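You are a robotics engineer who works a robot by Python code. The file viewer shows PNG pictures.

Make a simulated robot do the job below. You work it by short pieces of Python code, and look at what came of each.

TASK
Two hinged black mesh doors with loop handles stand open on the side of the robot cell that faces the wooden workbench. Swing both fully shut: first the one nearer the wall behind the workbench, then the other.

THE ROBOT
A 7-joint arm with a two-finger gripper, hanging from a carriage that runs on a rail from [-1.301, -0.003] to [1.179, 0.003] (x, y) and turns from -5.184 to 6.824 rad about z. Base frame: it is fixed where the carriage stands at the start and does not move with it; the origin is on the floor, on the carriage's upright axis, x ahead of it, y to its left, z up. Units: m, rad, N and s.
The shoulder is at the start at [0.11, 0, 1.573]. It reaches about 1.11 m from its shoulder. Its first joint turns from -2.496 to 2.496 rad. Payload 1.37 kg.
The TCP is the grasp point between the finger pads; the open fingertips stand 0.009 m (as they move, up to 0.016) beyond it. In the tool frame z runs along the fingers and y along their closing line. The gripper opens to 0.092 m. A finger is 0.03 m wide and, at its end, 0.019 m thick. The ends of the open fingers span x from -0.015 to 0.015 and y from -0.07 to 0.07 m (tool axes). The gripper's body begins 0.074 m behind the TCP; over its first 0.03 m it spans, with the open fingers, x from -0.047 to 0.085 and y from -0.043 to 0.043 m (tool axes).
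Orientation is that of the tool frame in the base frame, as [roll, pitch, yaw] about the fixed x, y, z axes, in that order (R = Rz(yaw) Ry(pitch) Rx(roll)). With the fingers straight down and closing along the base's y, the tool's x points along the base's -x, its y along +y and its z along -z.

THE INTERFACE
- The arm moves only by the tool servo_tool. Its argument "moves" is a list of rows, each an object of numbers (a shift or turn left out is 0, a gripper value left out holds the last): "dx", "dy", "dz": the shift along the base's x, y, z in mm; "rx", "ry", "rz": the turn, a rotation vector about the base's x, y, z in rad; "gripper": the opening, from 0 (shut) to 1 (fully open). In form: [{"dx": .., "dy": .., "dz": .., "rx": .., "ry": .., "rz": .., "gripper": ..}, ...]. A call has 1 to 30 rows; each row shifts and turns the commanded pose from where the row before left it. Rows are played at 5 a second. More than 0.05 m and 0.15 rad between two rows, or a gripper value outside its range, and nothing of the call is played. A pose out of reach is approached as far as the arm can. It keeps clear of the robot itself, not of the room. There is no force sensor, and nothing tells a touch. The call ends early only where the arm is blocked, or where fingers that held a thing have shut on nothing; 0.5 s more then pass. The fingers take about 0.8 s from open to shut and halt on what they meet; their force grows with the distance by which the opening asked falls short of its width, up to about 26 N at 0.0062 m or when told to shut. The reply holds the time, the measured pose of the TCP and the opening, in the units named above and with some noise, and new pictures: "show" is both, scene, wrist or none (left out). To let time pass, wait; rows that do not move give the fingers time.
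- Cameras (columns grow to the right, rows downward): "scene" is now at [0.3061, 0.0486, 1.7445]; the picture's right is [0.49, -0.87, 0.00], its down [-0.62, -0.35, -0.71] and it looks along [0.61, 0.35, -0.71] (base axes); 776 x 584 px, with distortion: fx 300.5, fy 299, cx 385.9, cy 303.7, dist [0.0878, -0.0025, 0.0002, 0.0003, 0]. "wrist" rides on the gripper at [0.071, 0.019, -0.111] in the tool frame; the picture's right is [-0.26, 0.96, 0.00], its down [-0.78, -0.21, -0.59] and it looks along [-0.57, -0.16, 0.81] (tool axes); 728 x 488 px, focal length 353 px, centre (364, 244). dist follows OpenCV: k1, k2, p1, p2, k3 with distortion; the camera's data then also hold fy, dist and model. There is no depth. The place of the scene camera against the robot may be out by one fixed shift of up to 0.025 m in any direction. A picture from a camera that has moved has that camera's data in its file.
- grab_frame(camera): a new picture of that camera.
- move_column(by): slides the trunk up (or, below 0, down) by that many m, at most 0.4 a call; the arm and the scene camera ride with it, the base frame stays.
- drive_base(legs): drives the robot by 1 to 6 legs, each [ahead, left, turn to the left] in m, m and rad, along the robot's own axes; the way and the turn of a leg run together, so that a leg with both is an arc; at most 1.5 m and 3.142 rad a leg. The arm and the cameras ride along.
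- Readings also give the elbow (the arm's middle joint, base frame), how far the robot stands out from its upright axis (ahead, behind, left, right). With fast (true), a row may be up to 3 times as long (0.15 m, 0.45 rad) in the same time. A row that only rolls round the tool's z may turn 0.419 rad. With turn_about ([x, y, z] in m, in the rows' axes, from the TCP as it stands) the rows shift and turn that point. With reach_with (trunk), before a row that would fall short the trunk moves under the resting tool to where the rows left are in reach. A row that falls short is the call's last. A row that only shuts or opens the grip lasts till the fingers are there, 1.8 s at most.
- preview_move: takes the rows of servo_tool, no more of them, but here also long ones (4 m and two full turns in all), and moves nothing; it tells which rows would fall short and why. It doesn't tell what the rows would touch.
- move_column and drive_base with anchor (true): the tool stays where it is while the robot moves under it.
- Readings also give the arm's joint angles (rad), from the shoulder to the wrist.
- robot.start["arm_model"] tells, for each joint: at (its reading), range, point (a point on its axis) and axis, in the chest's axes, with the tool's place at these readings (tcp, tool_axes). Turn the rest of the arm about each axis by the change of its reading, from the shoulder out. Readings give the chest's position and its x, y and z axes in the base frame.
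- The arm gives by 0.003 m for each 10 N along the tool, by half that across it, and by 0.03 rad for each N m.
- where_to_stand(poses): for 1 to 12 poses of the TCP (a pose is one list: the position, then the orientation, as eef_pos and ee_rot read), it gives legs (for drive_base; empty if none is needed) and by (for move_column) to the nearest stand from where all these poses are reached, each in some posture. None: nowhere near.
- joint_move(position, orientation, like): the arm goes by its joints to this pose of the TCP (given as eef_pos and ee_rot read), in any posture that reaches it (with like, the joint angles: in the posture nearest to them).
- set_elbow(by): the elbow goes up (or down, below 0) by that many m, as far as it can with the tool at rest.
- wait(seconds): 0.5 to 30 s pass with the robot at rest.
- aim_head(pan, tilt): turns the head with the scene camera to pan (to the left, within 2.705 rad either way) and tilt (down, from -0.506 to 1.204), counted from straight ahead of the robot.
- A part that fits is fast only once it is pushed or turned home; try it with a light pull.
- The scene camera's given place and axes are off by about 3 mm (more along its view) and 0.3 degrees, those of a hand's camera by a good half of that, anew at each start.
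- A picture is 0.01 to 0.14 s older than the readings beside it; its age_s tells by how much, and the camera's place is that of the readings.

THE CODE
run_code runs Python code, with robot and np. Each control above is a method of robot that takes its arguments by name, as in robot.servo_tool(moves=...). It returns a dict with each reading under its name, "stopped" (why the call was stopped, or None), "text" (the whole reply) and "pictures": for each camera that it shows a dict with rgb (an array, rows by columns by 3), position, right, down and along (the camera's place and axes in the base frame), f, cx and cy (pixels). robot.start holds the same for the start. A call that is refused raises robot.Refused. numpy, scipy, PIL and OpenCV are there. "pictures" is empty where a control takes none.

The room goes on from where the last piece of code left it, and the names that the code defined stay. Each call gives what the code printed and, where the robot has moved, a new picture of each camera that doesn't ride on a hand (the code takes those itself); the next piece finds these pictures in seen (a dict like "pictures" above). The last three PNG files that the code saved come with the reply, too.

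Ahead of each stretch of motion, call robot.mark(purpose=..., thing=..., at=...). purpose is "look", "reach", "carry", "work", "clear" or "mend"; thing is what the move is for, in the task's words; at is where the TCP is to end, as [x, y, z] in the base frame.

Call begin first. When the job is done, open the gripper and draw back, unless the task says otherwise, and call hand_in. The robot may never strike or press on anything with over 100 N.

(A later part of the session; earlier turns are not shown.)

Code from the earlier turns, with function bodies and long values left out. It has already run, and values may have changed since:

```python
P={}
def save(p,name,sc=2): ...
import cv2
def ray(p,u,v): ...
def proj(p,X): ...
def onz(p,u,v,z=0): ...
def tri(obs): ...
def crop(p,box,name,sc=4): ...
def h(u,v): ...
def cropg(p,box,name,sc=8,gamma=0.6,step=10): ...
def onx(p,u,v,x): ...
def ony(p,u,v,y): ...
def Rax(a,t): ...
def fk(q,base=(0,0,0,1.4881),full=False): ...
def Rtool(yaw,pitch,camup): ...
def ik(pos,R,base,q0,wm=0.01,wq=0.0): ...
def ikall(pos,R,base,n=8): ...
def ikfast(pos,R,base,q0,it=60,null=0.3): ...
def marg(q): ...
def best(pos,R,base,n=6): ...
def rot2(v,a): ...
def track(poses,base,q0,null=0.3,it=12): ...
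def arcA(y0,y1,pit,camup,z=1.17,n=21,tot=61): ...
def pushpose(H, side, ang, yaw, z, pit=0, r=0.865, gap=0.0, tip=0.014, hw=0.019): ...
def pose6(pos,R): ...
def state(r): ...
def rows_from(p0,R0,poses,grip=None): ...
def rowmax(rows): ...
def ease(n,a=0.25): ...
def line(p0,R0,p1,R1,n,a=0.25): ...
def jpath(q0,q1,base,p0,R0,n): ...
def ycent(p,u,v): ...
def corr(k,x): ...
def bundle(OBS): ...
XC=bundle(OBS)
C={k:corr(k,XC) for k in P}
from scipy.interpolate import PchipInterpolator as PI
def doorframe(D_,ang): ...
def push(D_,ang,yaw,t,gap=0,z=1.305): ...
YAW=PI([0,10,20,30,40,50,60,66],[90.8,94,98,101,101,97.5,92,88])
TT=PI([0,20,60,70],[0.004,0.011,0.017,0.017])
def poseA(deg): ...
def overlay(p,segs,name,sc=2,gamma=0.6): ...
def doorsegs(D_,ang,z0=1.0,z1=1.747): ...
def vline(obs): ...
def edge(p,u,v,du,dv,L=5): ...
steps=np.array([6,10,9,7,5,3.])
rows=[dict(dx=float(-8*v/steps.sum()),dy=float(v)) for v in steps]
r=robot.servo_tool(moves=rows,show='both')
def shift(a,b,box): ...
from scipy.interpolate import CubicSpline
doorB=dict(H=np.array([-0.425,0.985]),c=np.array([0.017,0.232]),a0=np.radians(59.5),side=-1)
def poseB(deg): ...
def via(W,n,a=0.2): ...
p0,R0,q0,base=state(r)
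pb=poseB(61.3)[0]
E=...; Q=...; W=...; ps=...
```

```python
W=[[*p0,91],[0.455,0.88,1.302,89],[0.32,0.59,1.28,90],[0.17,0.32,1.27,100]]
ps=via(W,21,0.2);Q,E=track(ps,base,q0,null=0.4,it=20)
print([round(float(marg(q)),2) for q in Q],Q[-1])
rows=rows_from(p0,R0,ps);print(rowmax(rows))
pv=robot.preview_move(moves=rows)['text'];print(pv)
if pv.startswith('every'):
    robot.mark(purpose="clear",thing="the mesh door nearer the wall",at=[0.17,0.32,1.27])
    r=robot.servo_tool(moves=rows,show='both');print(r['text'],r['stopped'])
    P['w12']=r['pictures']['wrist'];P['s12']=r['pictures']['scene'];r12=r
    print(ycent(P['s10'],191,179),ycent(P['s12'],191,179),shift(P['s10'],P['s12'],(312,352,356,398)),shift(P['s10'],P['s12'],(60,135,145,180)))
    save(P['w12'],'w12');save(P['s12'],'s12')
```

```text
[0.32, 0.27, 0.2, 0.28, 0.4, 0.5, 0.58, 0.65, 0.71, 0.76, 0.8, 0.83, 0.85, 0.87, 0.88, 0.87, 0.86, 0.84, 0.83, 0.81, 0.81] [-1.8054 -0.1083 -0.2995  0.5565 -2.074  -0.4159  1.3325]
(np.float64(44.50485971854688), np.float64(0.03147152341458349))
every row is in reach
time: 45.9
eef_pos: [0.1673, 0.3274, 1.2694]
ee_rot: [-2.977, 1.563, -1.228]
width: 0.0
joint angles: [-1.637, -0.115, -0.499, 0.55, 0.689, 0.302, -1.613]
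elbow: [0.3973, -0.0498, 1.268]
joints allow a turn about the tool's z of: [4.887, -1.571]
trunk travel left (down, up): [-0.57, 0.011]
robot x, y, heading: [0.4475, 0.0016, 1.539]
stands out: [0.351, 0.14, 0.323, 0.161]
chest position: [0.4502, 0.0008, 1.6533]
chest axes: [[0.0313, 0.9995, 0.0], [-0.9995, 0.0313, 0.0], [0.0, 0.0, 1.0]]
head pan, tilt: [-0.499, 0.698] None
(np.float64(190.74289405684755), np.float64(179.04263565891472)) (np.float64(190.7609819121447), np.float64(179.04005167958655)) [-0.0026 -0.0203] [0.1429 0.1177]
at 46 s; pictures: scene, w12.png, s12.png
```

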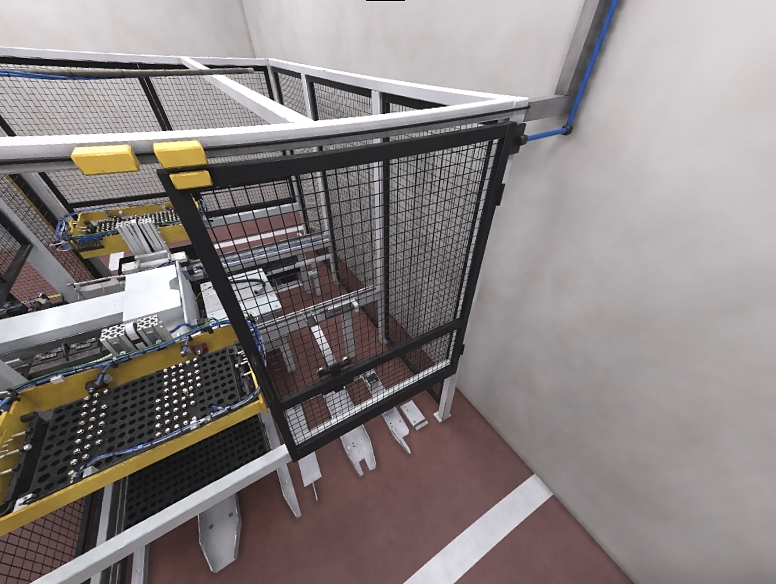

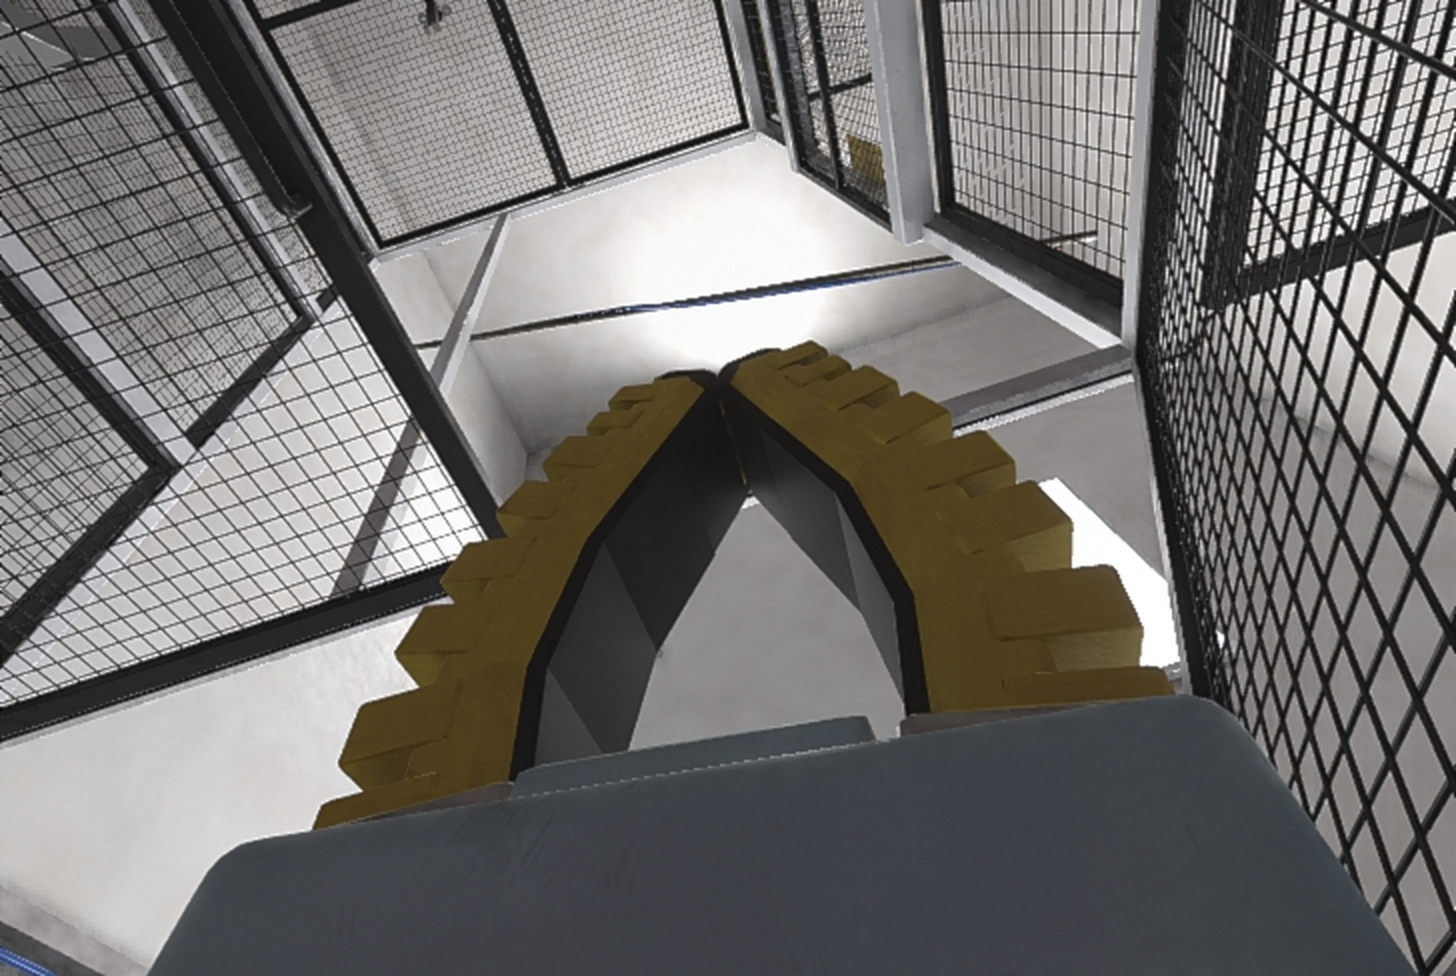

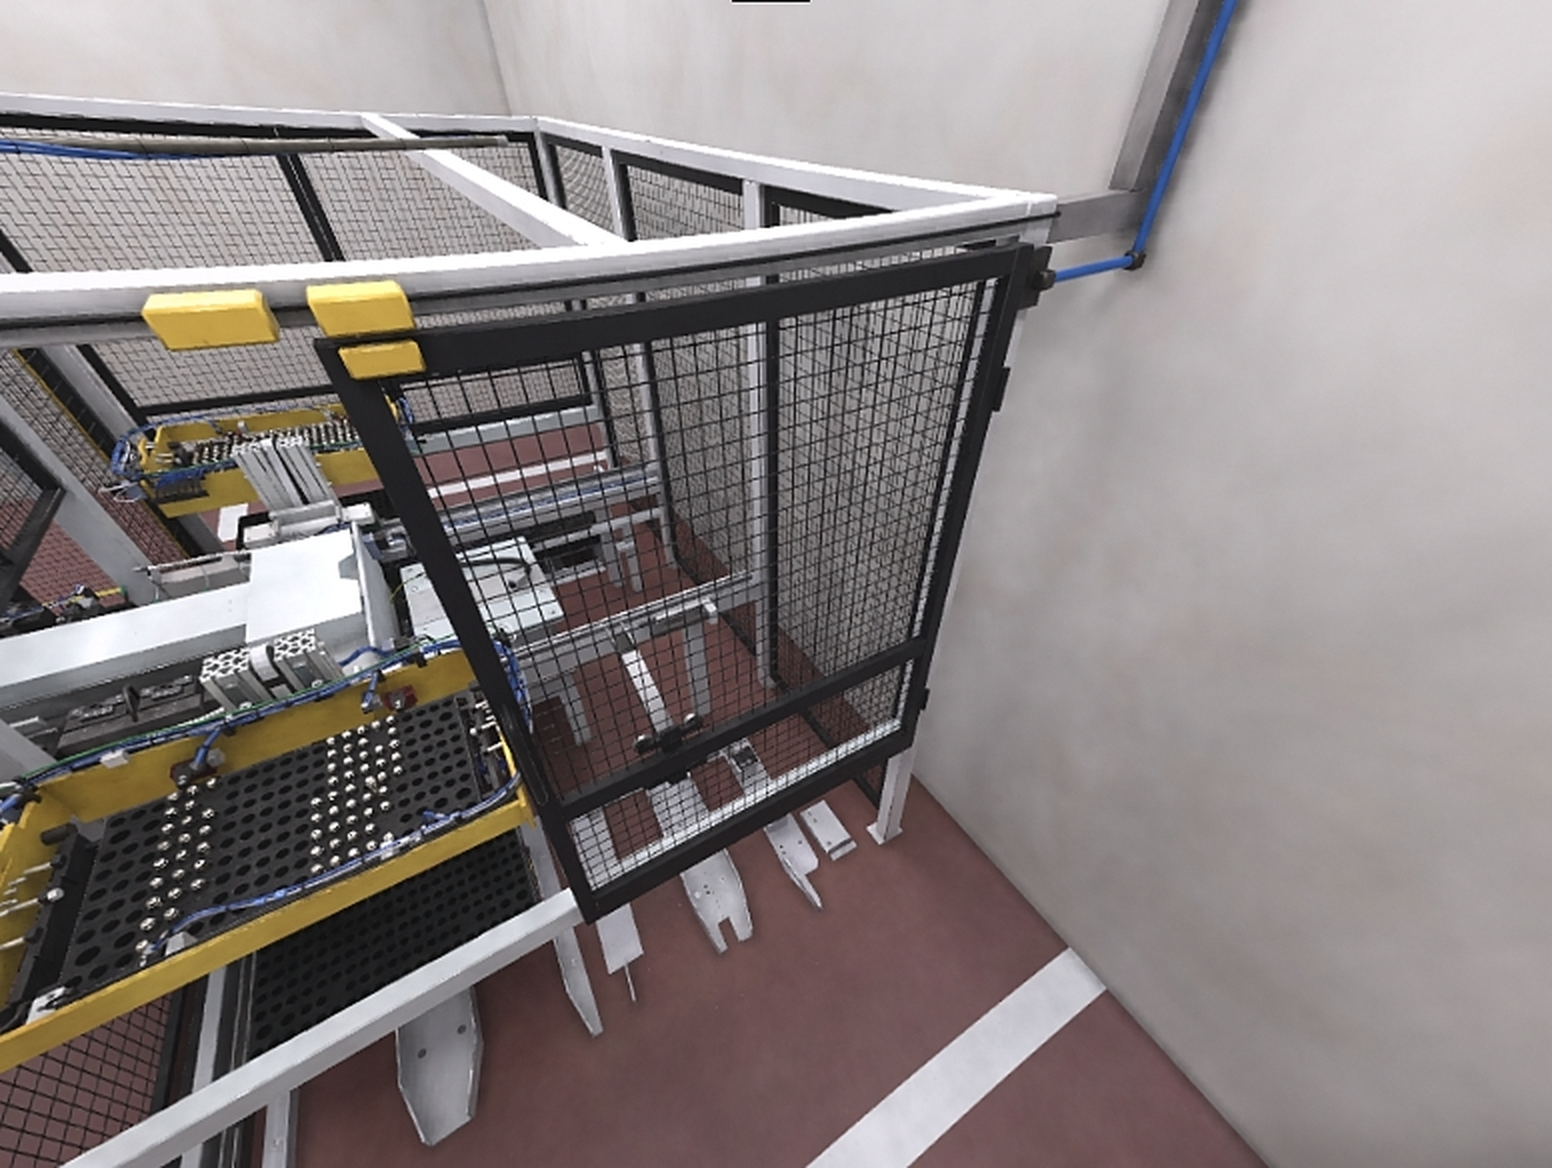

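```python
robot.mark(purpose="look",thing="the other mesh door",at=r['eef_pos'])
r=robot.aim_head(pan=1.45,tilt=0.75)
P['s13']=r['pictures']['scene'];C['s13']=corr('s13',XC);C['w12']=corr('w12',XC);r13=r
overlay(C['s13'],doorsegs(doorB,doorB['a0']),'s13',2,0.6)
print(r['text'])
```

```text
time: 48.2
eef_pos: [0.1673, 0.3278, 1.2697]
ee_rot: [-3.028, 1.564, -1.278]
width: 0.0
joint angles: [-1.637, -0.115, -0.499, 0.552, 0.689, 0.302, -1.614]
elbow: [0.3973, -0.0498, 1.268]
trunk travel left (down, up): [-0.57, 0.011]
robot x, y, heading: [0.4475, 0.0016, 1.539]
stands out: [0.335, 0.14, 0.323, 0.161]
chest position: [0.4502, 0.0008, 1.6533]
chest axes: [[0.0313, 0.9995, 0.0], [-0.9995, 0.0313, 0.0], [0.0, 0.0, 1.0]]
head pan, tilt: [1.449, 0.75]
at 48 s; pictures: scene, s13.png
```

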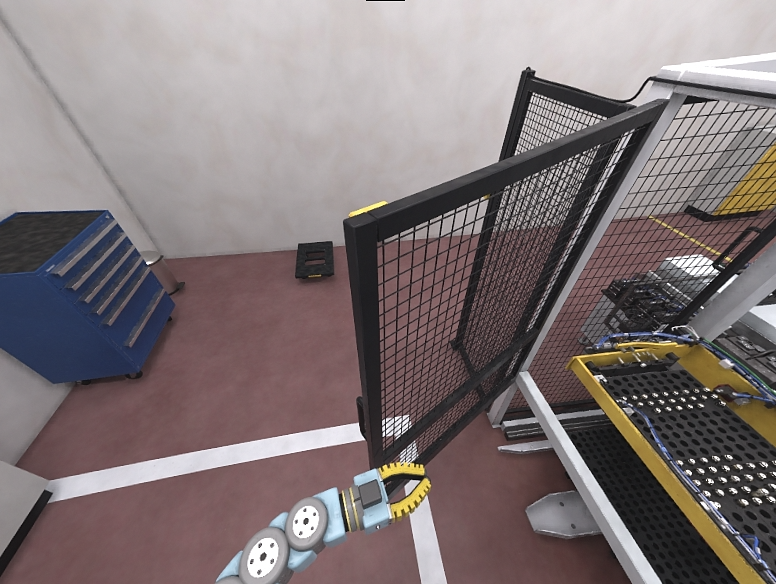

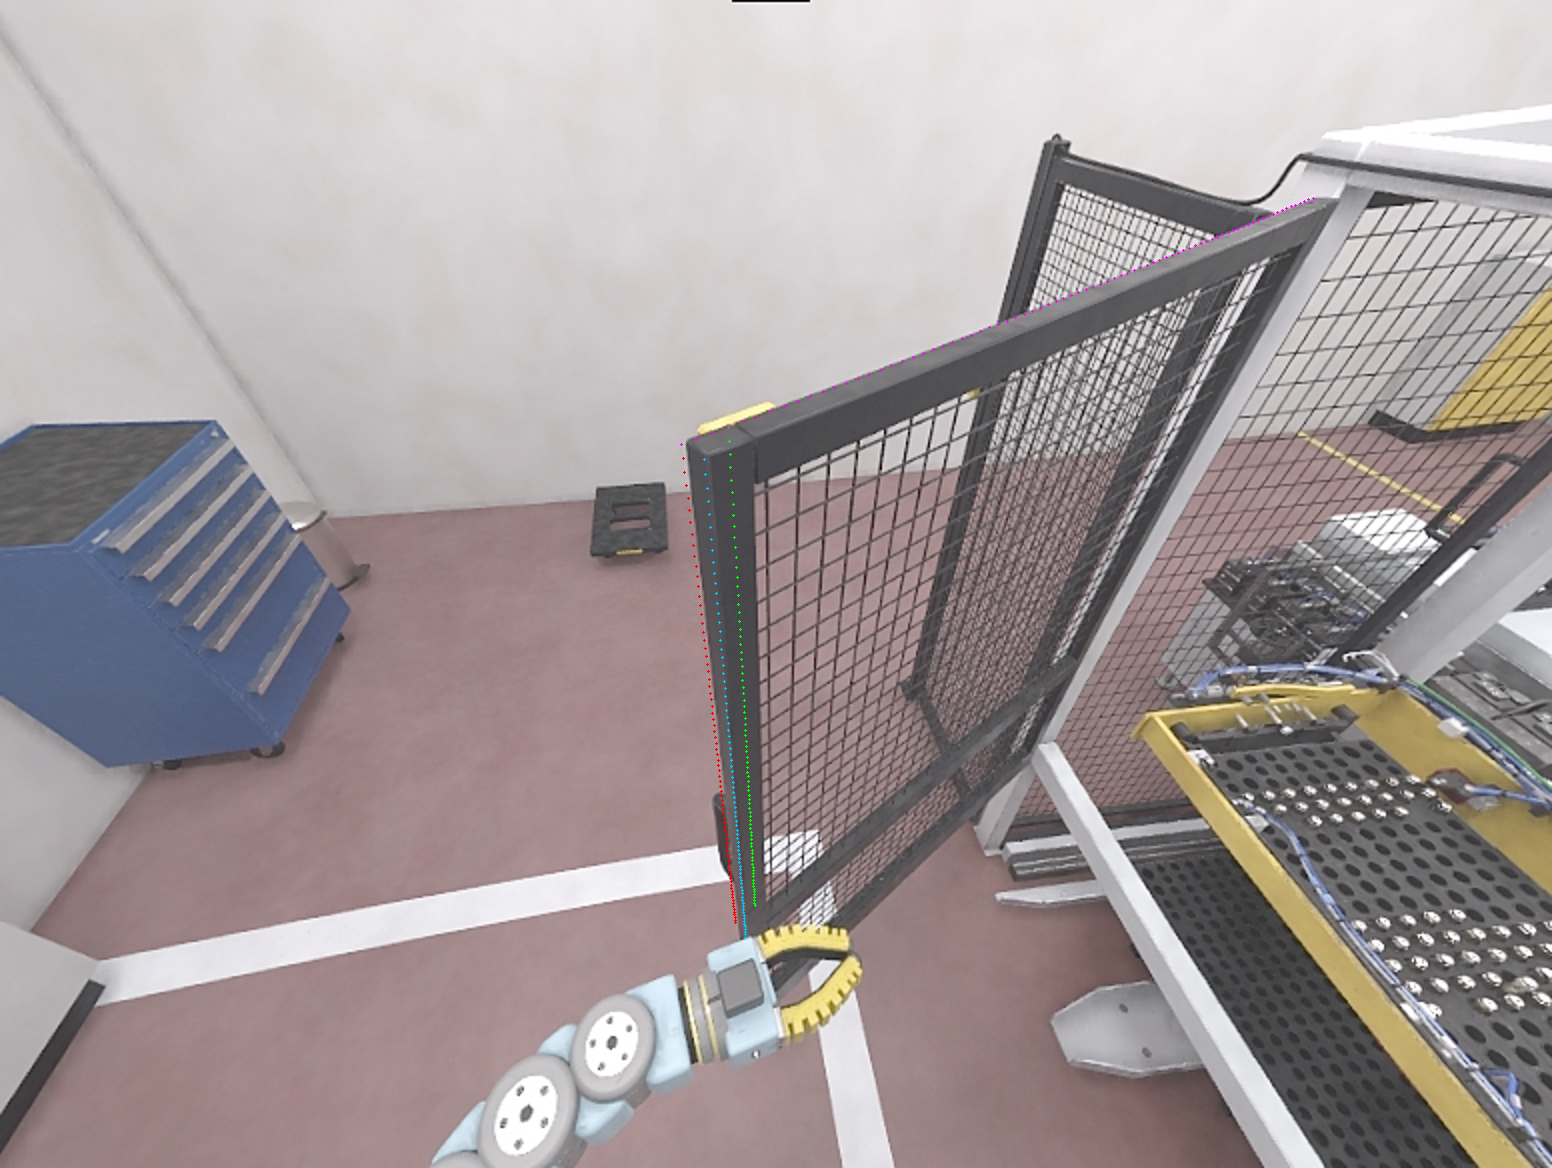

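```python
print('handle top',onx(C['s13'],*h(718,794),-0.03),'corner',vline([(C['s1'],*h(350,425)),(C['s1'],*h(578,1160)),(C['s2'],*h(1205,10)),(C['s2'],*h(948,672)),(C['s13'],*h(687,442)),(C['s13'],*h(722,780))]))
doorB=dict(H=np.array([-0.4235,0.9855]),c=np.array([0.0185,0.2365]),a0=np.radians(59.5),side=-1)
def poseB(deg):
    d=max(deg,0);return push(doorB,np.radians(deg),np.pi-np.radians(float(YAW(d)))+np.radians(1.6)*max(0,1-d/20),float(np.interp(d,[0,20,60],[0.0,0.010,0.018])))
p0,R0,q0,base=state(r)
pb,Rb=poseB(60.9);yb=np.degrees(np.arctan2(Rb[1,2],Rb[0,2]));print(pb,yb,poseB(-0.8)[0])
W=[[*p0,100],[0.135,0.225,1.278,106],[0.09,0.165,1.293,107],[0.02,0.148,1.304,102],[-0.02,0.18,1.305,94],[*pb,yb]]
ps1=via(W,14,0.25)
ps2=[poseB(60.9+(-1.0-60.9)*f) for f in ease(30,0.25)]
Q,E=track(ps1+ps2,base,q0,null=0.05)
for q,e,(p,_) in zip(Q,E,ps1+ps2): print(np.round(q,2),round(e,4),round(marg(q),2),np.round(p,3))
rows1=rows_from(p0,R0,ps1);print(rowmax(rows1),rowmax(rows_from(pb,Rb,ps2)))
print(robot.preview_move(moves=rows_from(p0,R0,ps1+ps2[1::2]))['text'])
```

```text
handle top [-0.03    0.2297  1.2601] corner (array([0.0179, 0.2368]), array([-0.0008, -0.    , -0.0005,  0.0011,  0.0009, -0.0005]))
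[-0.0289  0.2327  1.305 ] 88.55656829509495 [0.4263 0.9861 1.305 ]
[-1.65 -0.11 -0.49  0.55  0.7   0.31 -1.61] 0.0 0.79 [0.166 0.323 1.27 ]
[-1.71 -0.11 -0.49  0.55  0.7   0.33 -1.62] 0.0 0.79 [0.163 0.309 1.27 ]
[-1.8  -0.11 -0.48  0.54  0.7   0.35 -1.62] 0.0 0.78 [0.156 0.285 1.272]
[-1.89 -0.1  -0.49  0.53  0.68  0.38 -1.62] 0.0 0.77 [0.146 0.252 1.274]
[-1.94 -0.08 -0.49  0.52  0.65  0.41 -1.63] 0.0 0.78 [0.133 0.221 1.279]
[-1.96 -0.06 -0.49  0.5   0.63  0.43 -1.65] 0.0 0.77 [0.116 0.192 1.285]
[-1.94 -0.03 -0.48  0.47  0.62  0.45 -1.66] 0.0 0.77 [0.093 0.167 1.292]
[-1.86  0.   -0.48  0.43  0.63  0.48 -1.67] 0.0 0.76 [0.062 0.15  1.299]
[-1.75  0.04 -0.47  0.38  0.65  0.51 -1.67] 0.0 0.75 [0.028 0.146 1.303]
[-1.62  0.08 -0.45  0.33  0.69  0.55 -1.65] 0.0 0.8 [-0.004  0.161  1.305]
[-1.51  0.11 -0.44  0.29  0.75  0.58 -1.64] 0.0 0.85 [-0.024  0.188  1.305]
[-1.46  0.12 -0.43  0.28  0.78  0.58 -1.63] 0.0 0.86 [-0.028  0.212  1.305]
[-1.43  0.12 -0.42  0.28  0.79  0.58 -1.64] 0.0 0.85 [-0.029  0.228  1.305]
[-1.43  0.13 -0.42  0.28  0.8   0.58 -1.64] 0.0 0.85 [-0.029  0.233  1.305]
[-1.43  0.12 -0.42  0.29  0.8   0.58 -1.64] 0.0 0.85 [-0.027  0.234  1.305]
[-1.43  0.12 -0.42  0.3   0.79  0.57 -1.65] 0.0 0.84 [-0.02   0.238  1.305]
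[-1.44  0.11 -0.42  0.31  0.77  0.56 -1.66] 0.0 0.83 [-0.008  0.245  1.305]
[-1.45  0.09 -0.42  0.33  0.76  0.55 -1.68] 0.0 0.81 [0.009 0.255 1.305]
[-1.46  0.07 -0.42  0.36  0.74  0.53 -1.69] 0.0 0.79 [0.029 0.269 1.305]
[-1.46  0.05 -0.42  0.39  0.74  0.52 -1.71] 0.0 0.76 [0.054 0.286 1.305]
[-1.47  0.03 -0.42  0.42  0.74  0.49 -1.74] 0.0 0.72 [0.082 0.307 1.305]
[-1.46  0.01 -0.42  0.45  0.75  0.46 -1.76] 0.0 0.68 [0.114 0.333 1.305]
[-1.44 -0.01 -0.41  0.48  0.78  0.43 -1.79] 0.0 0.66 [0.145 0.361 1.305]
[-1.39 -0.03 -0.4   0.51  0.83  0.4  -1.81] 0.0 0.71 [0.174 0.39  1.305]
[-1.33 -0.05 -0.39  0.53  0.89  0.37 -1.85] 0.0 0.76 [0.202 0.42  1.305]
[-1.24 -0.06 -0.38  0.55  0.97  0.33 -1.9 ] 0.0 0.8 [0.228 0.451 1.305]
[-1.12 -0.07 -0.37  0.56  1.07  0.29 -1.96] 0.0 0.83 [0.253 0.484 1.305]
[-0.98 -0.08 -0.36  0.57  1.19  0.24 -2.04] 0.0 0.84 [0.277 0.518 1.305]
[-0.81 -0.08 -0.35  0.57  1.34  0.2  -2.15] 0.0 0.83 [0.299 0.552 1.305]
[-0.64 -0.07 -0.34  0.56  1.54  0.16 -2.31] 0.0 0.82 [0.319 0.588 1.305]
[-0.48 -0.05 -0.33  0.55  1.81  0.13 -2.54] 0.0 0.79 [0.337 0.625 1.305]
[-0.35 -0.04 -0.3   0.53  2.1   0.13 -2.76] 0.0 0.76 [0.354 0.662 1.305]
[-0.25 -0.01 -0.25  0.51  2.31  0.13 -2.86] 0.0 0.71 [0.369 0.7   1.305]
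[-0.17  0.02 -0.19  0.48  2.46  0.14 -2.9 ] 0.0 0.66 [0.383 0.738 1.305]
[-0.12  0.05 -0.14  0.45  2.58  0.13 -2.9 ] 0.0 0.59 [0.395 0.777 1.305]
[-0.09  0.09 -0.1   0.42  2.66  0.12 -2.88] 0.0 0.51 [0.405 0.816 1.305]
[-0.08  0.13 -0.06  0.37  2.71  0.11 -2.84] 0.0 0.42 [0.413 0.856 1.305]
[-0.08  0.16 -0.02  0.33  2.73  0.08 -2.78] 0.0 0.33 [0.419 0.891 1.305]
[-0.1   0.2   0.    0.29  2.71  0.06 -2.72] 0.0 0.24 [0.423 0.921 1.305]
[-0.1   0.23  0.01  0.25  2.62  0.03 -2.61] 0.0 0.21 [0.425 0.945 1.305]
[-0.04  0.25 -0.02  0.21  2.19  0.01 -2.22] 0.0 0.26 [0.426 0.964 1.305]
[-0.1   0.27  0.02  0.18  0.71  0.01 -0.69] 0.0 0.3 [0.426 0.978 1.305]
[-0.1   0.29  0.02  0.16  0.36  0.02 -0.33] 0.0 0.32 [0.426 0.986 1.305]
[-0.09  0.29  0.01  0.15  0.3   0.03 -0.28] 0.0 0.33 [0.426 0.989 1.305]
(np.float64(35.71133098958213), np.float64(0.09013136788298515)) (np.float64(41.189366585573865), np.float64(0.024145304798842034))
every row is in reach
at 48 s; pictures: scene
```

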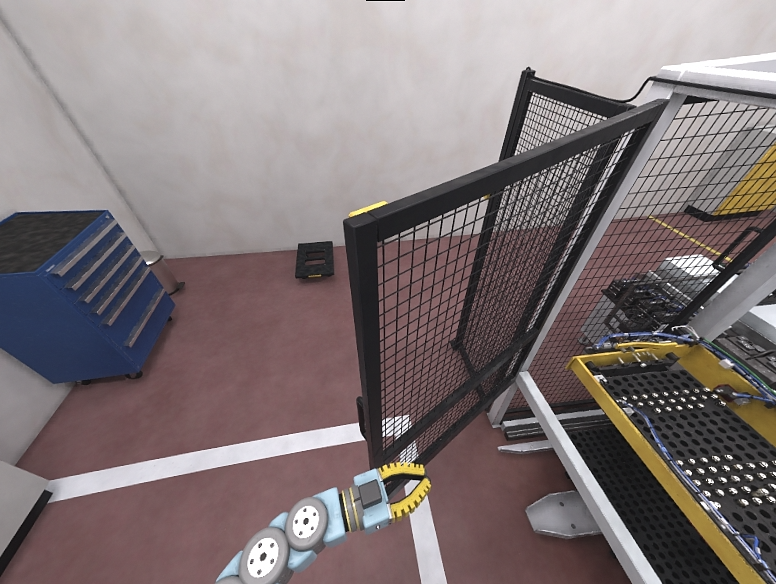

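```python
robot.mark(purpose="reach",thing="the other mesh door",at=[float(v) for v in pb])
r=robot.servo_tool(moves=rows1,show='wrist');print(r['text'],r['stopped'])
P['w14']=r['pictures']['wrist'];C['w14']=corr('w14',XC);r14=r
overlay(C['w14'],doorsegs(doorB,doorB['a0'],1.2,1.6),'w14')
```

```text
time: 51.6
eef_pos: [-0.028, 0.2312, 1.3053]
ee_rot: [0.284, 1.566, 1.837]
width: 0.0
joint angles: [-1.47, 0.127, -0.393, 0.291, 0.834, 0.581, -1.655]
elbow: [0.1916, -0.0486, 1.2808]
joints allow a turn about the tool's z of: [4.712, -1.396]
trunk travel left (down, up): [-0.57, 0.011]
robot x, y, heading: [0.4475, 0.0016, 1.539]
stands out: [0.321, 0.141, 0.54, 0.1]
chest position: [0.4495, 0.0009, 1.6516]
chest axes: [[0.0313, 0.9995, 0.0], [-0.9995, 0.0313, 0.0001], [0.0001, 0.0, 1.0]]
head pan, tilt: [1.449, 0.75] None
at 52 s; pictures: scene, w14.png
```

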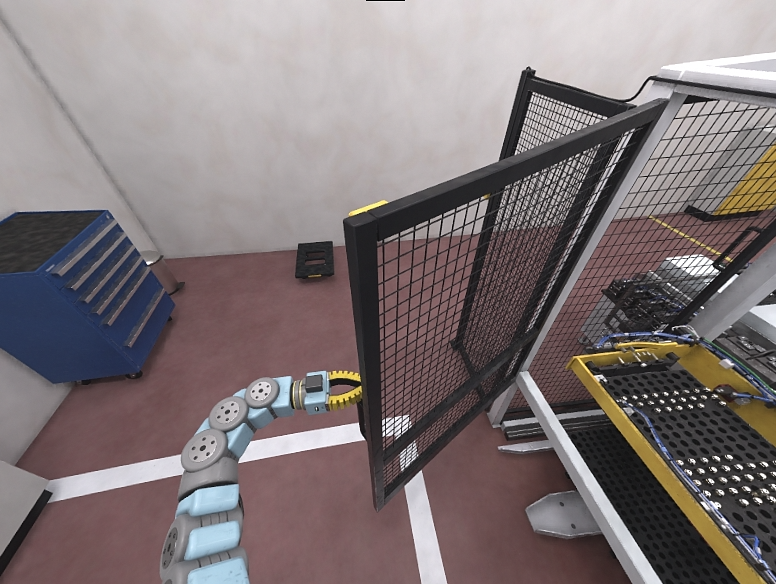

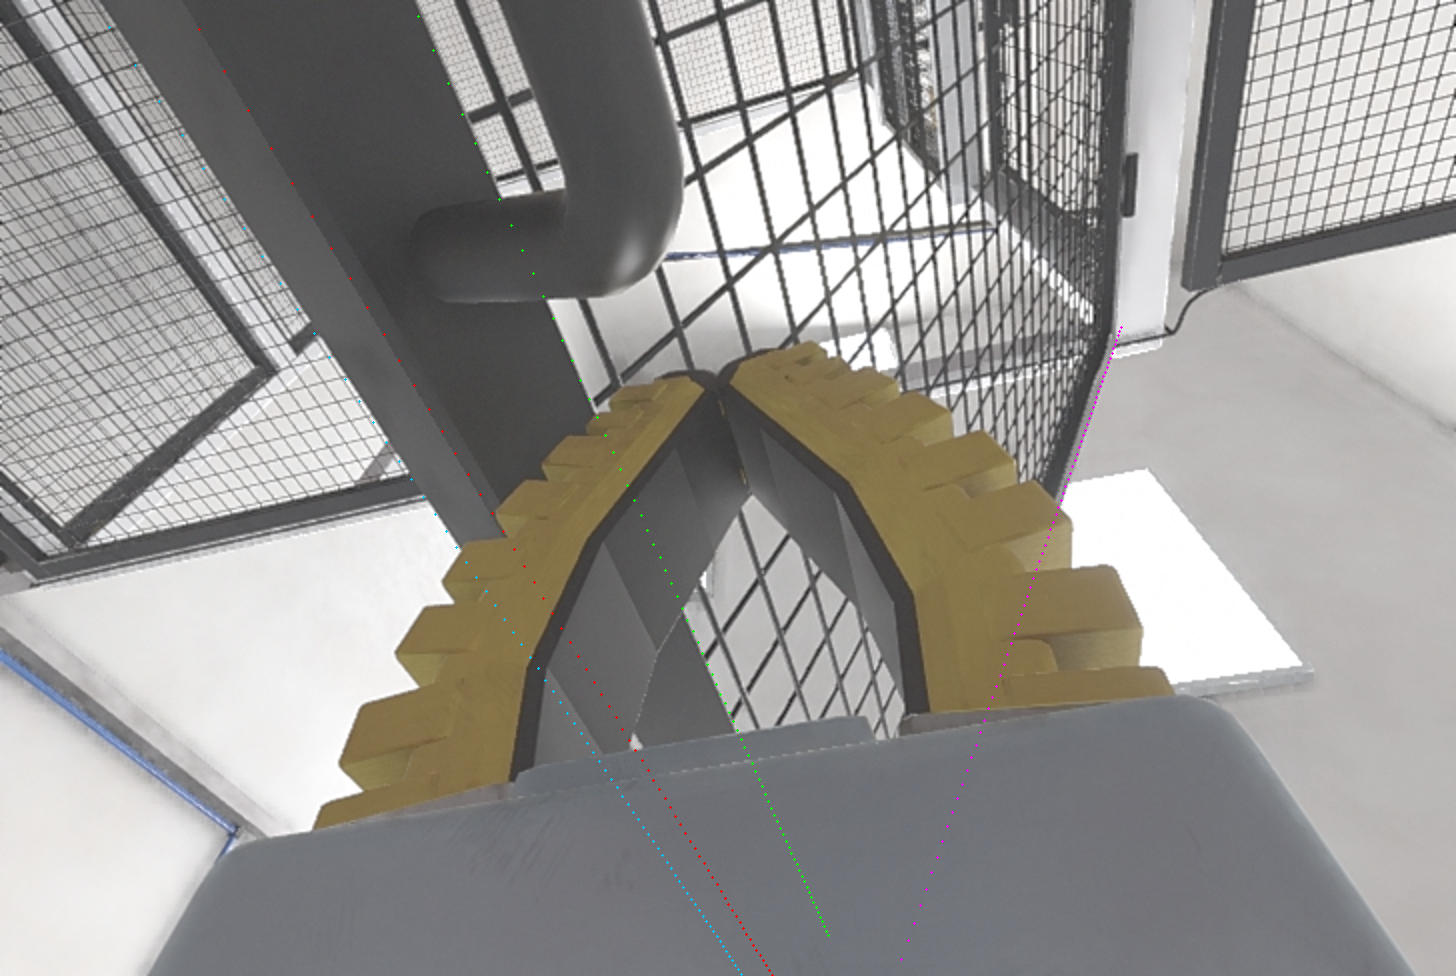

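```python
p0,R0,q0,base=state(r)
ps2=[poseB(60.9+(-1.15-60.9)*f) for f in ease(30,0.25)]
rows2=rows_from(p0,R0,ps2);print(rowmax(rows2),ps2[-1][0])
pv=robot.preview_move(moves=rows2)['text'];print(pv)
if pv.startswith('every'):
    robot.mark(purpose="work",thing="the other mesh door",at=[float(v) for v in ps2[-1][0]])
    r=robot.servo_tool(moves=rows2,show='both');print(r['text'],r['stopped'])
    P['w15']=r['pictures']['wrist'];P['s15']=r['pictures']['scene'];r15=r
    for k in ('w15','s15'): C[k]=corr(k,XC)
    overlay(C['w15'],doorsegs(doorB,np.radians(-0.8),1.2,1.6),'w15')
```

```text
(np.float64(41.28904069324916), np.float64(0.02420316554050971)) [0.4262 0.9912 1.305 ]
every row is in reach
time: 58.3
eef_pos: [0.4235, 0.9884, 1.3034]
ee_rot: [-0.76, 1.567, 0.821]
width: 0.0
joint angles: [-0.017, 0.291, -0.038, 0.15, 0.351, 0.035, -0.4]
elbow: [0.4361, 0.51, 1.3227]
joints allow a turn about the tool's z of: [3.491, -3.316]
trunk travel left (down, up): [-0.57, 0.011]
robot x, y, heading: [0.4474, 0.0016, 1.539]
stands out: [1.0, 0.141, 0.11, 0.1]
chest position: [0.4507, -0.0005, 1.6535]
chest axes: [[0.0308, 0.9995, -0.0011], [-0.9995, 0.0308, 0.0001], [0.0002, 0.0011, 1.0]]
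head pan, tilt: [1.449, 0.75] None
at 58 s; pictures: scene, w15.png
```

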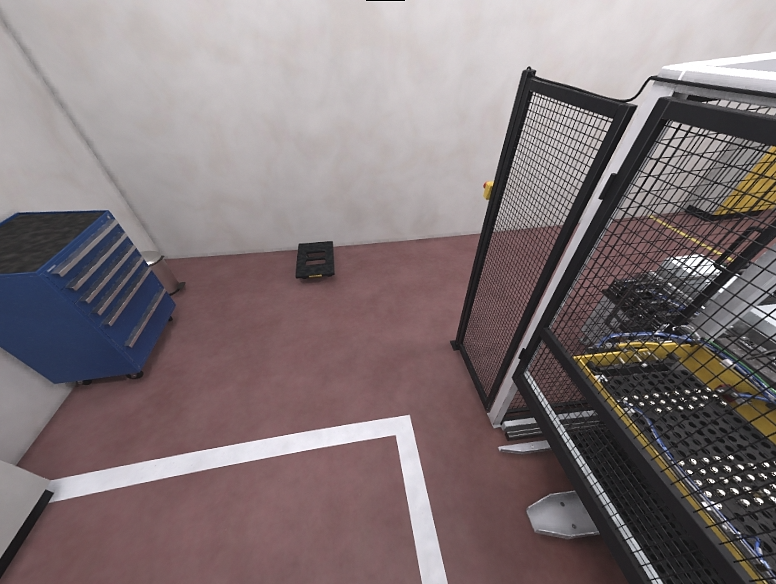

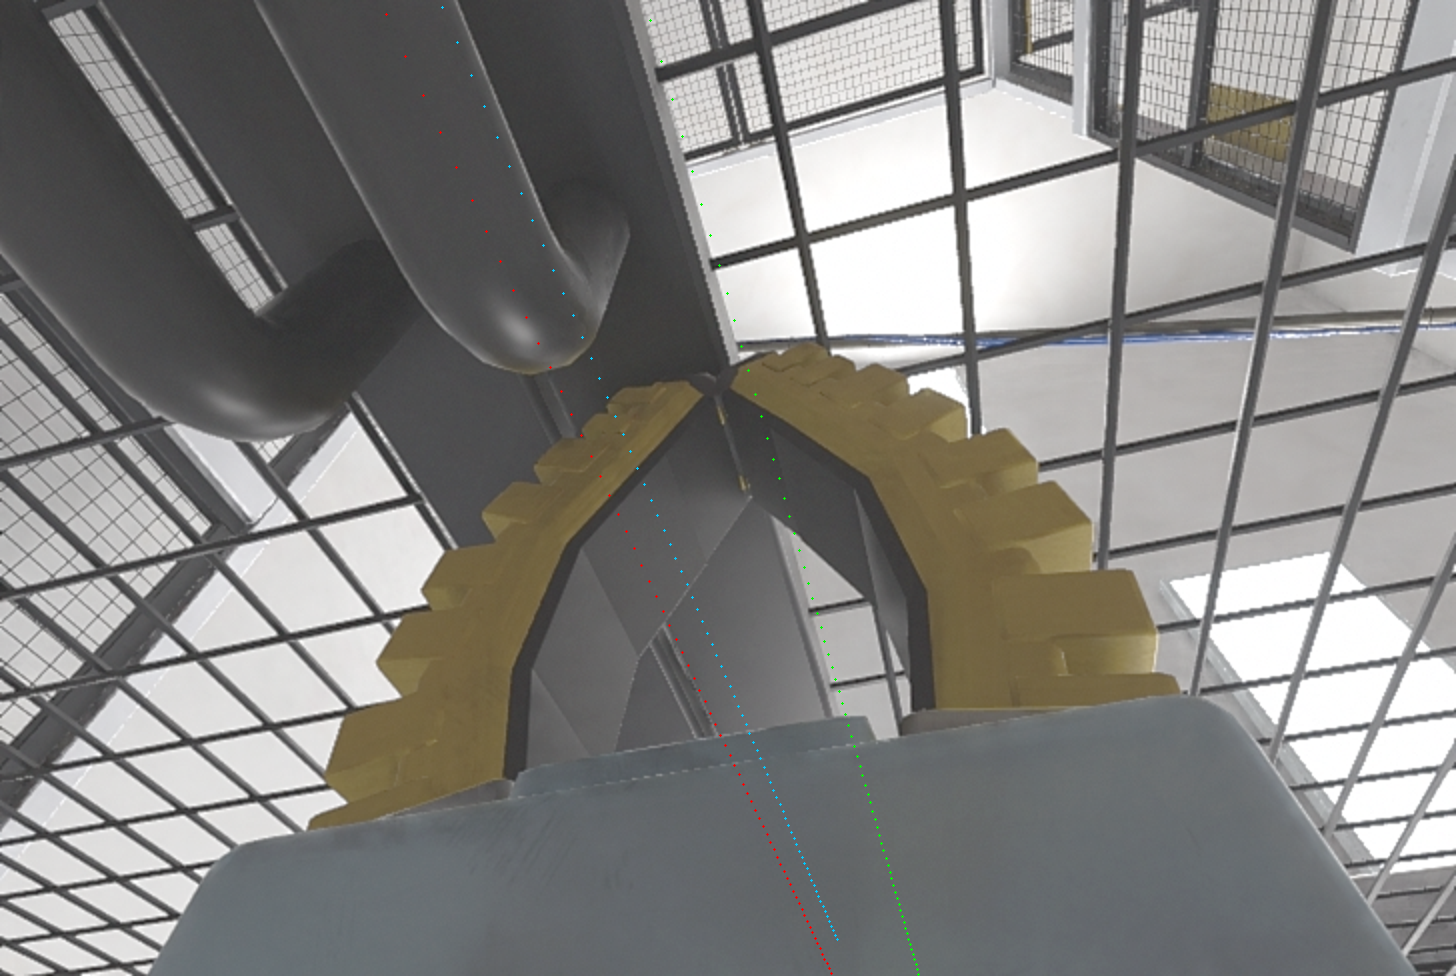

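```python
p0,R0,q0,base=state(r)
ps=line(p0,R0,p0+np.array([0.0,-0.25,0.0]),R0,9,0.3)
rows=rows_from(p0,R0,ps,grip=[0,0,0,0.2,0.45,0.7,0.95,1,1]);print(rowmax(rows))
pv=robot.preview_move(moves=rows)['text'];print(pv)
if pv.startswith('every'):
    robot.mark(purpose="clear",thing="the other mesh door",at=[float(v) for v in ps[-1][0]])
    r=robot.servo_tool(moves=rows,show='wrist');print(r['text'],r['stopped'])
    P['w16']=r['pictures']['wrist']
    robot.mark(purpose="look",thing="the two mesh doors",at=r['eef_pos'])
    r=robot.aim_head(pan=0.03,tilt=0.6)
    P['s16']=r['pictures']['scene']
    for k in ('w16','s16'): C[k]=corr(k,XC)
    overlay(C['w16'],[],'w16');overlay(C['s16'],[],'s16',2,0.8);cropg(P['s16'],(300,160,480,270),'c1',8,0.55)
```

```text
(np.float64(39.47368421052633), np.float64(1.7094756212817023e-16))
every row is in reach
time: 63.1
eef_pos: [0.4265, 0.7437, 1.3046]
ee_rot: [-1.185, 1.561, 0.398]
width: 0.0916
joint angles: [-0.525, -0.037, 0.56, 0.469, -0.438, -0.251, 1.524]
elbow: [0.5744, 0.3131, 1.2965]
joints allow a turn about the tool's z of: [5.76, -1.396]
trunk travel left (down, up): [-0.57, 0.011]
robot x, y, heading: [0.4476, 0.0016, 1.539]
stands out: [0.757, 0.14, 0.118, 0.211]
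chest position: [0.45, 0.0018, 1.6541]
chest axes: [[0.0316, 0.9995, 0.0004], [-0.9995, 0.0316, -0.0001], [-0.0001, -0.0004, 1.0]]
head pan, tilt: [1.449, 0.75] None
at 65 s; pictures: scene, w16.png, s16.png, c1.png
```

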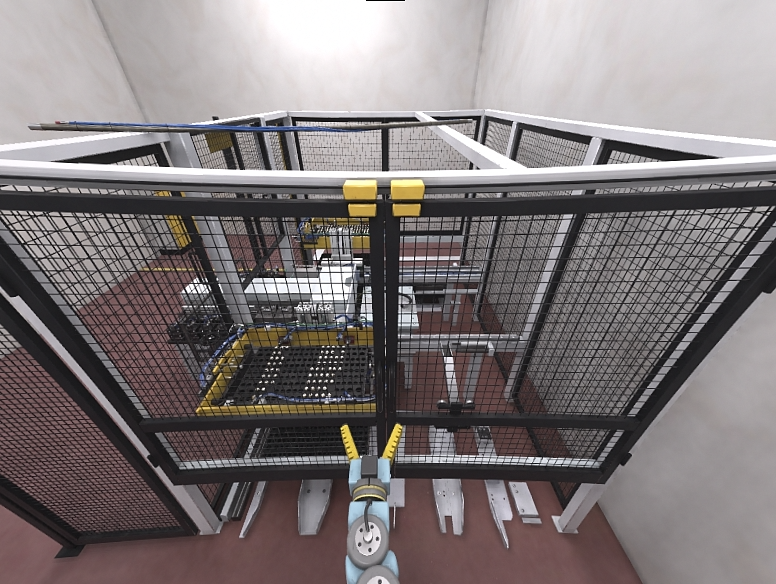

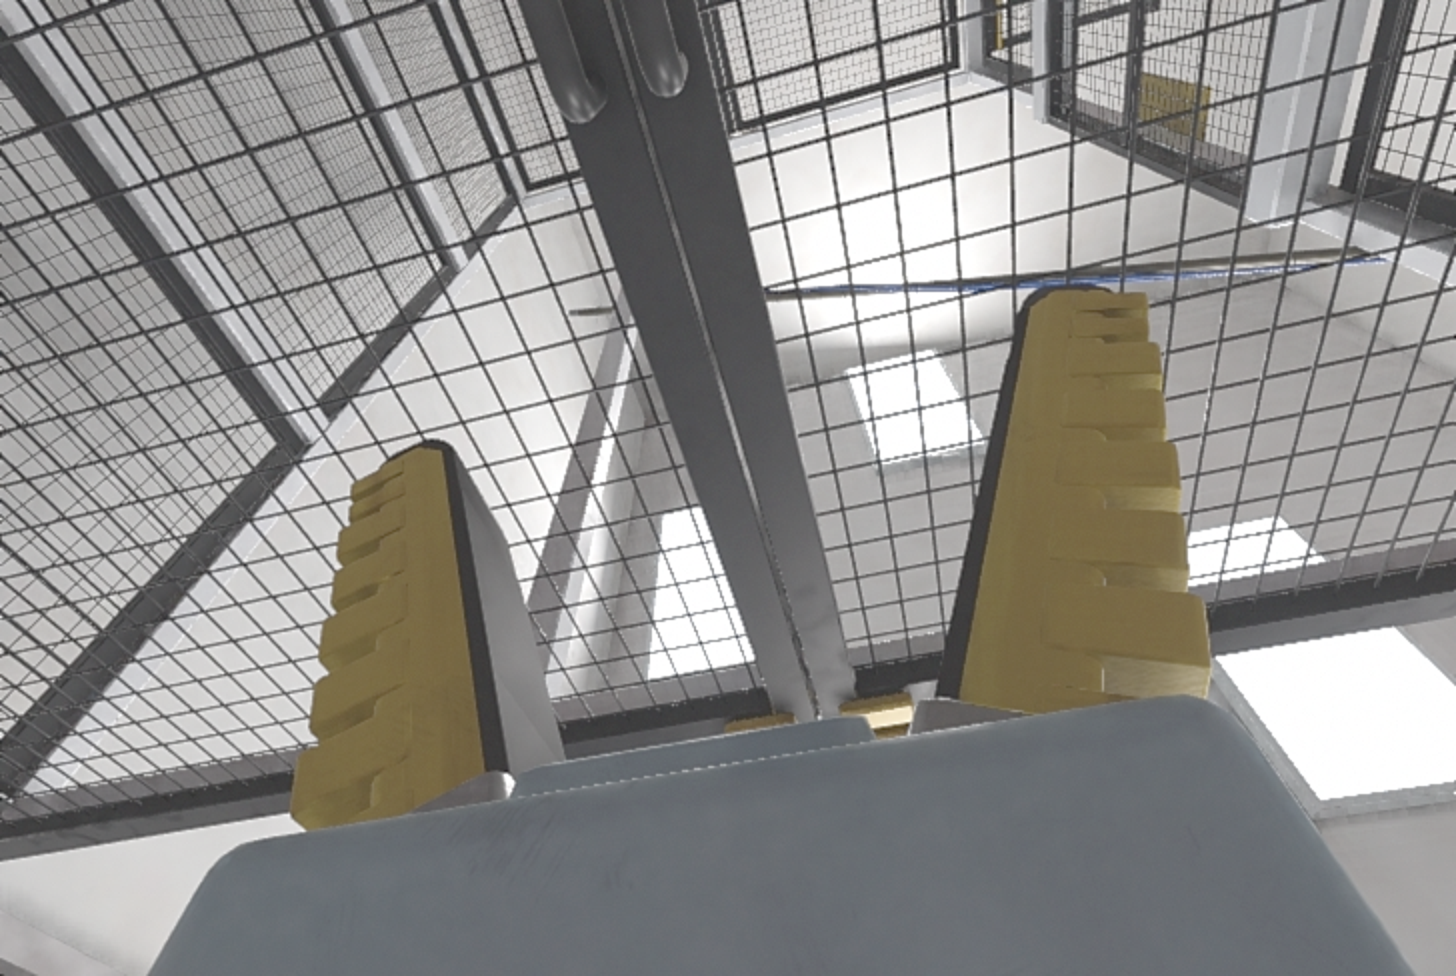

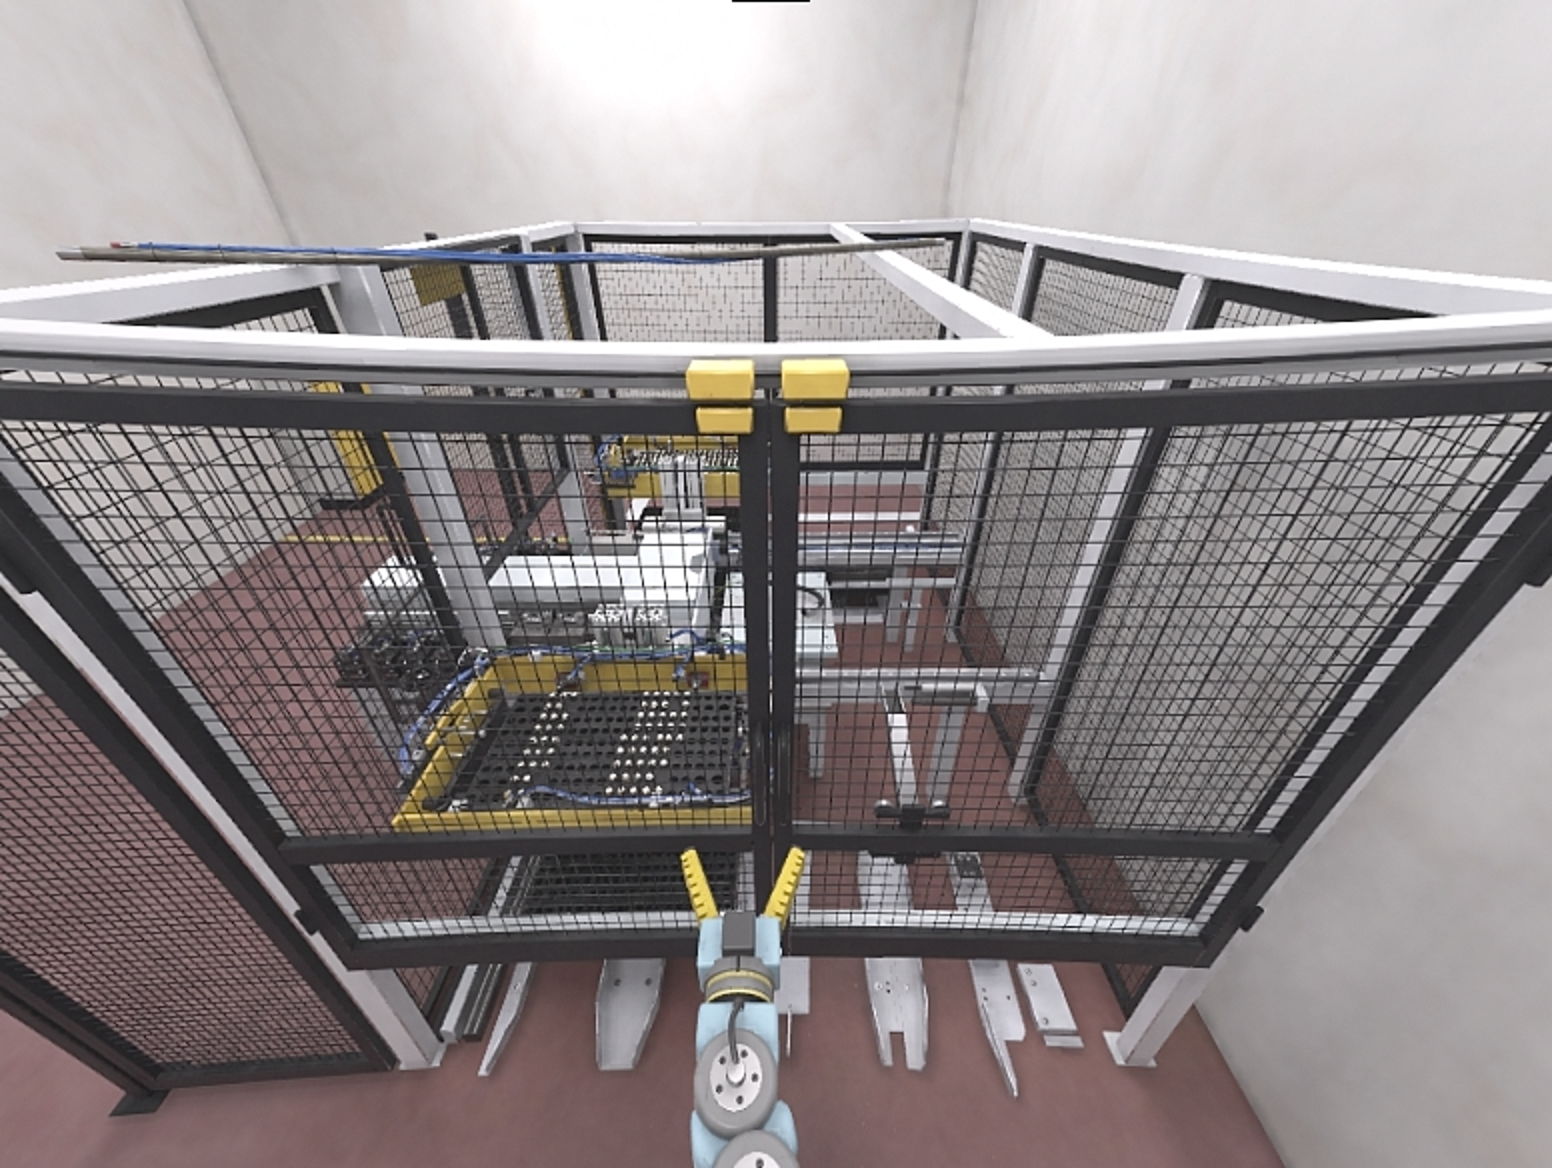

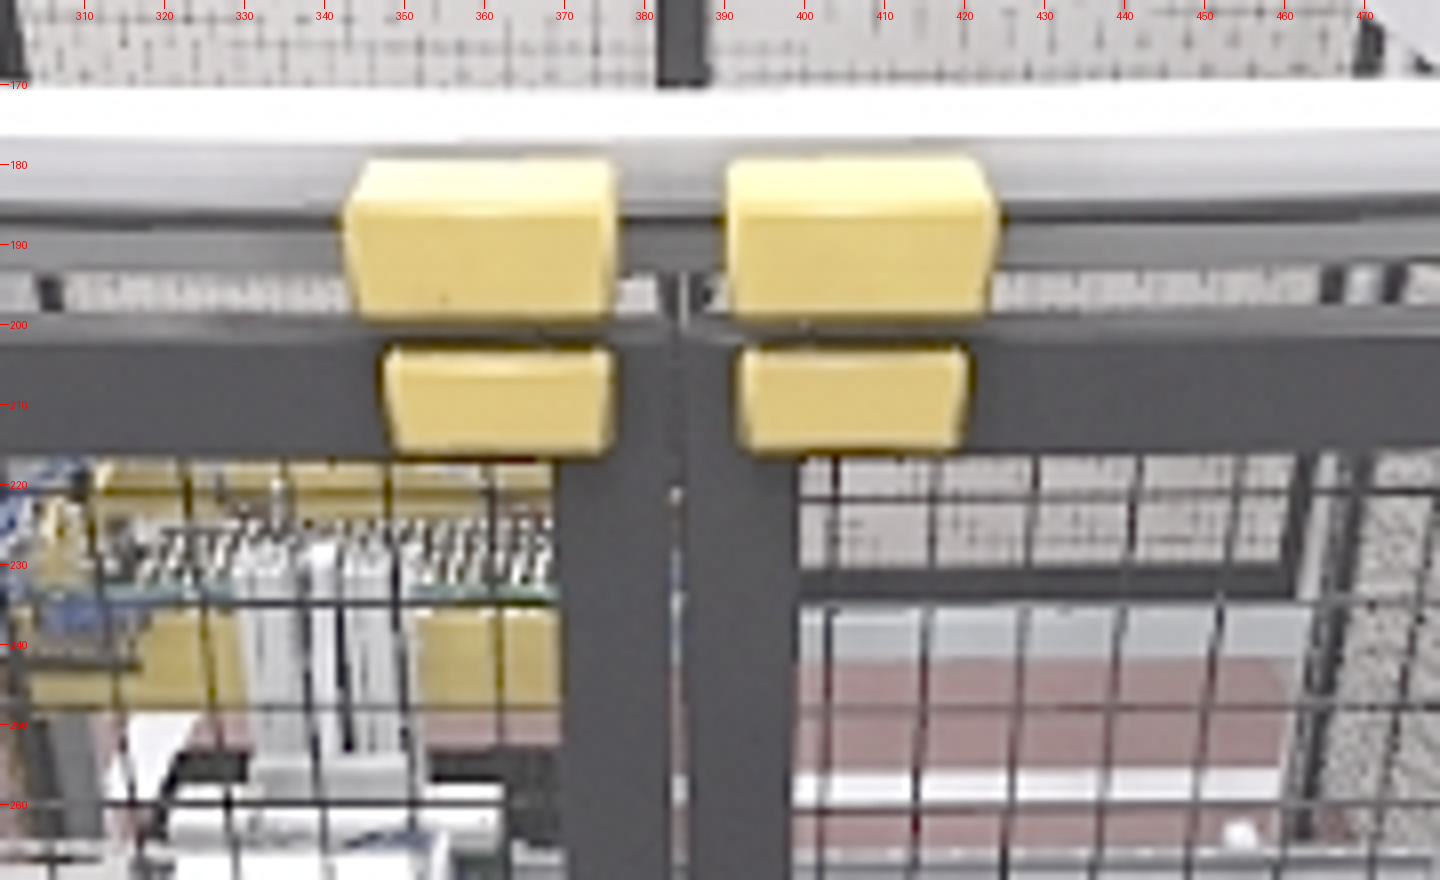

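Request:
hand_in()

```text
Handed in.
```

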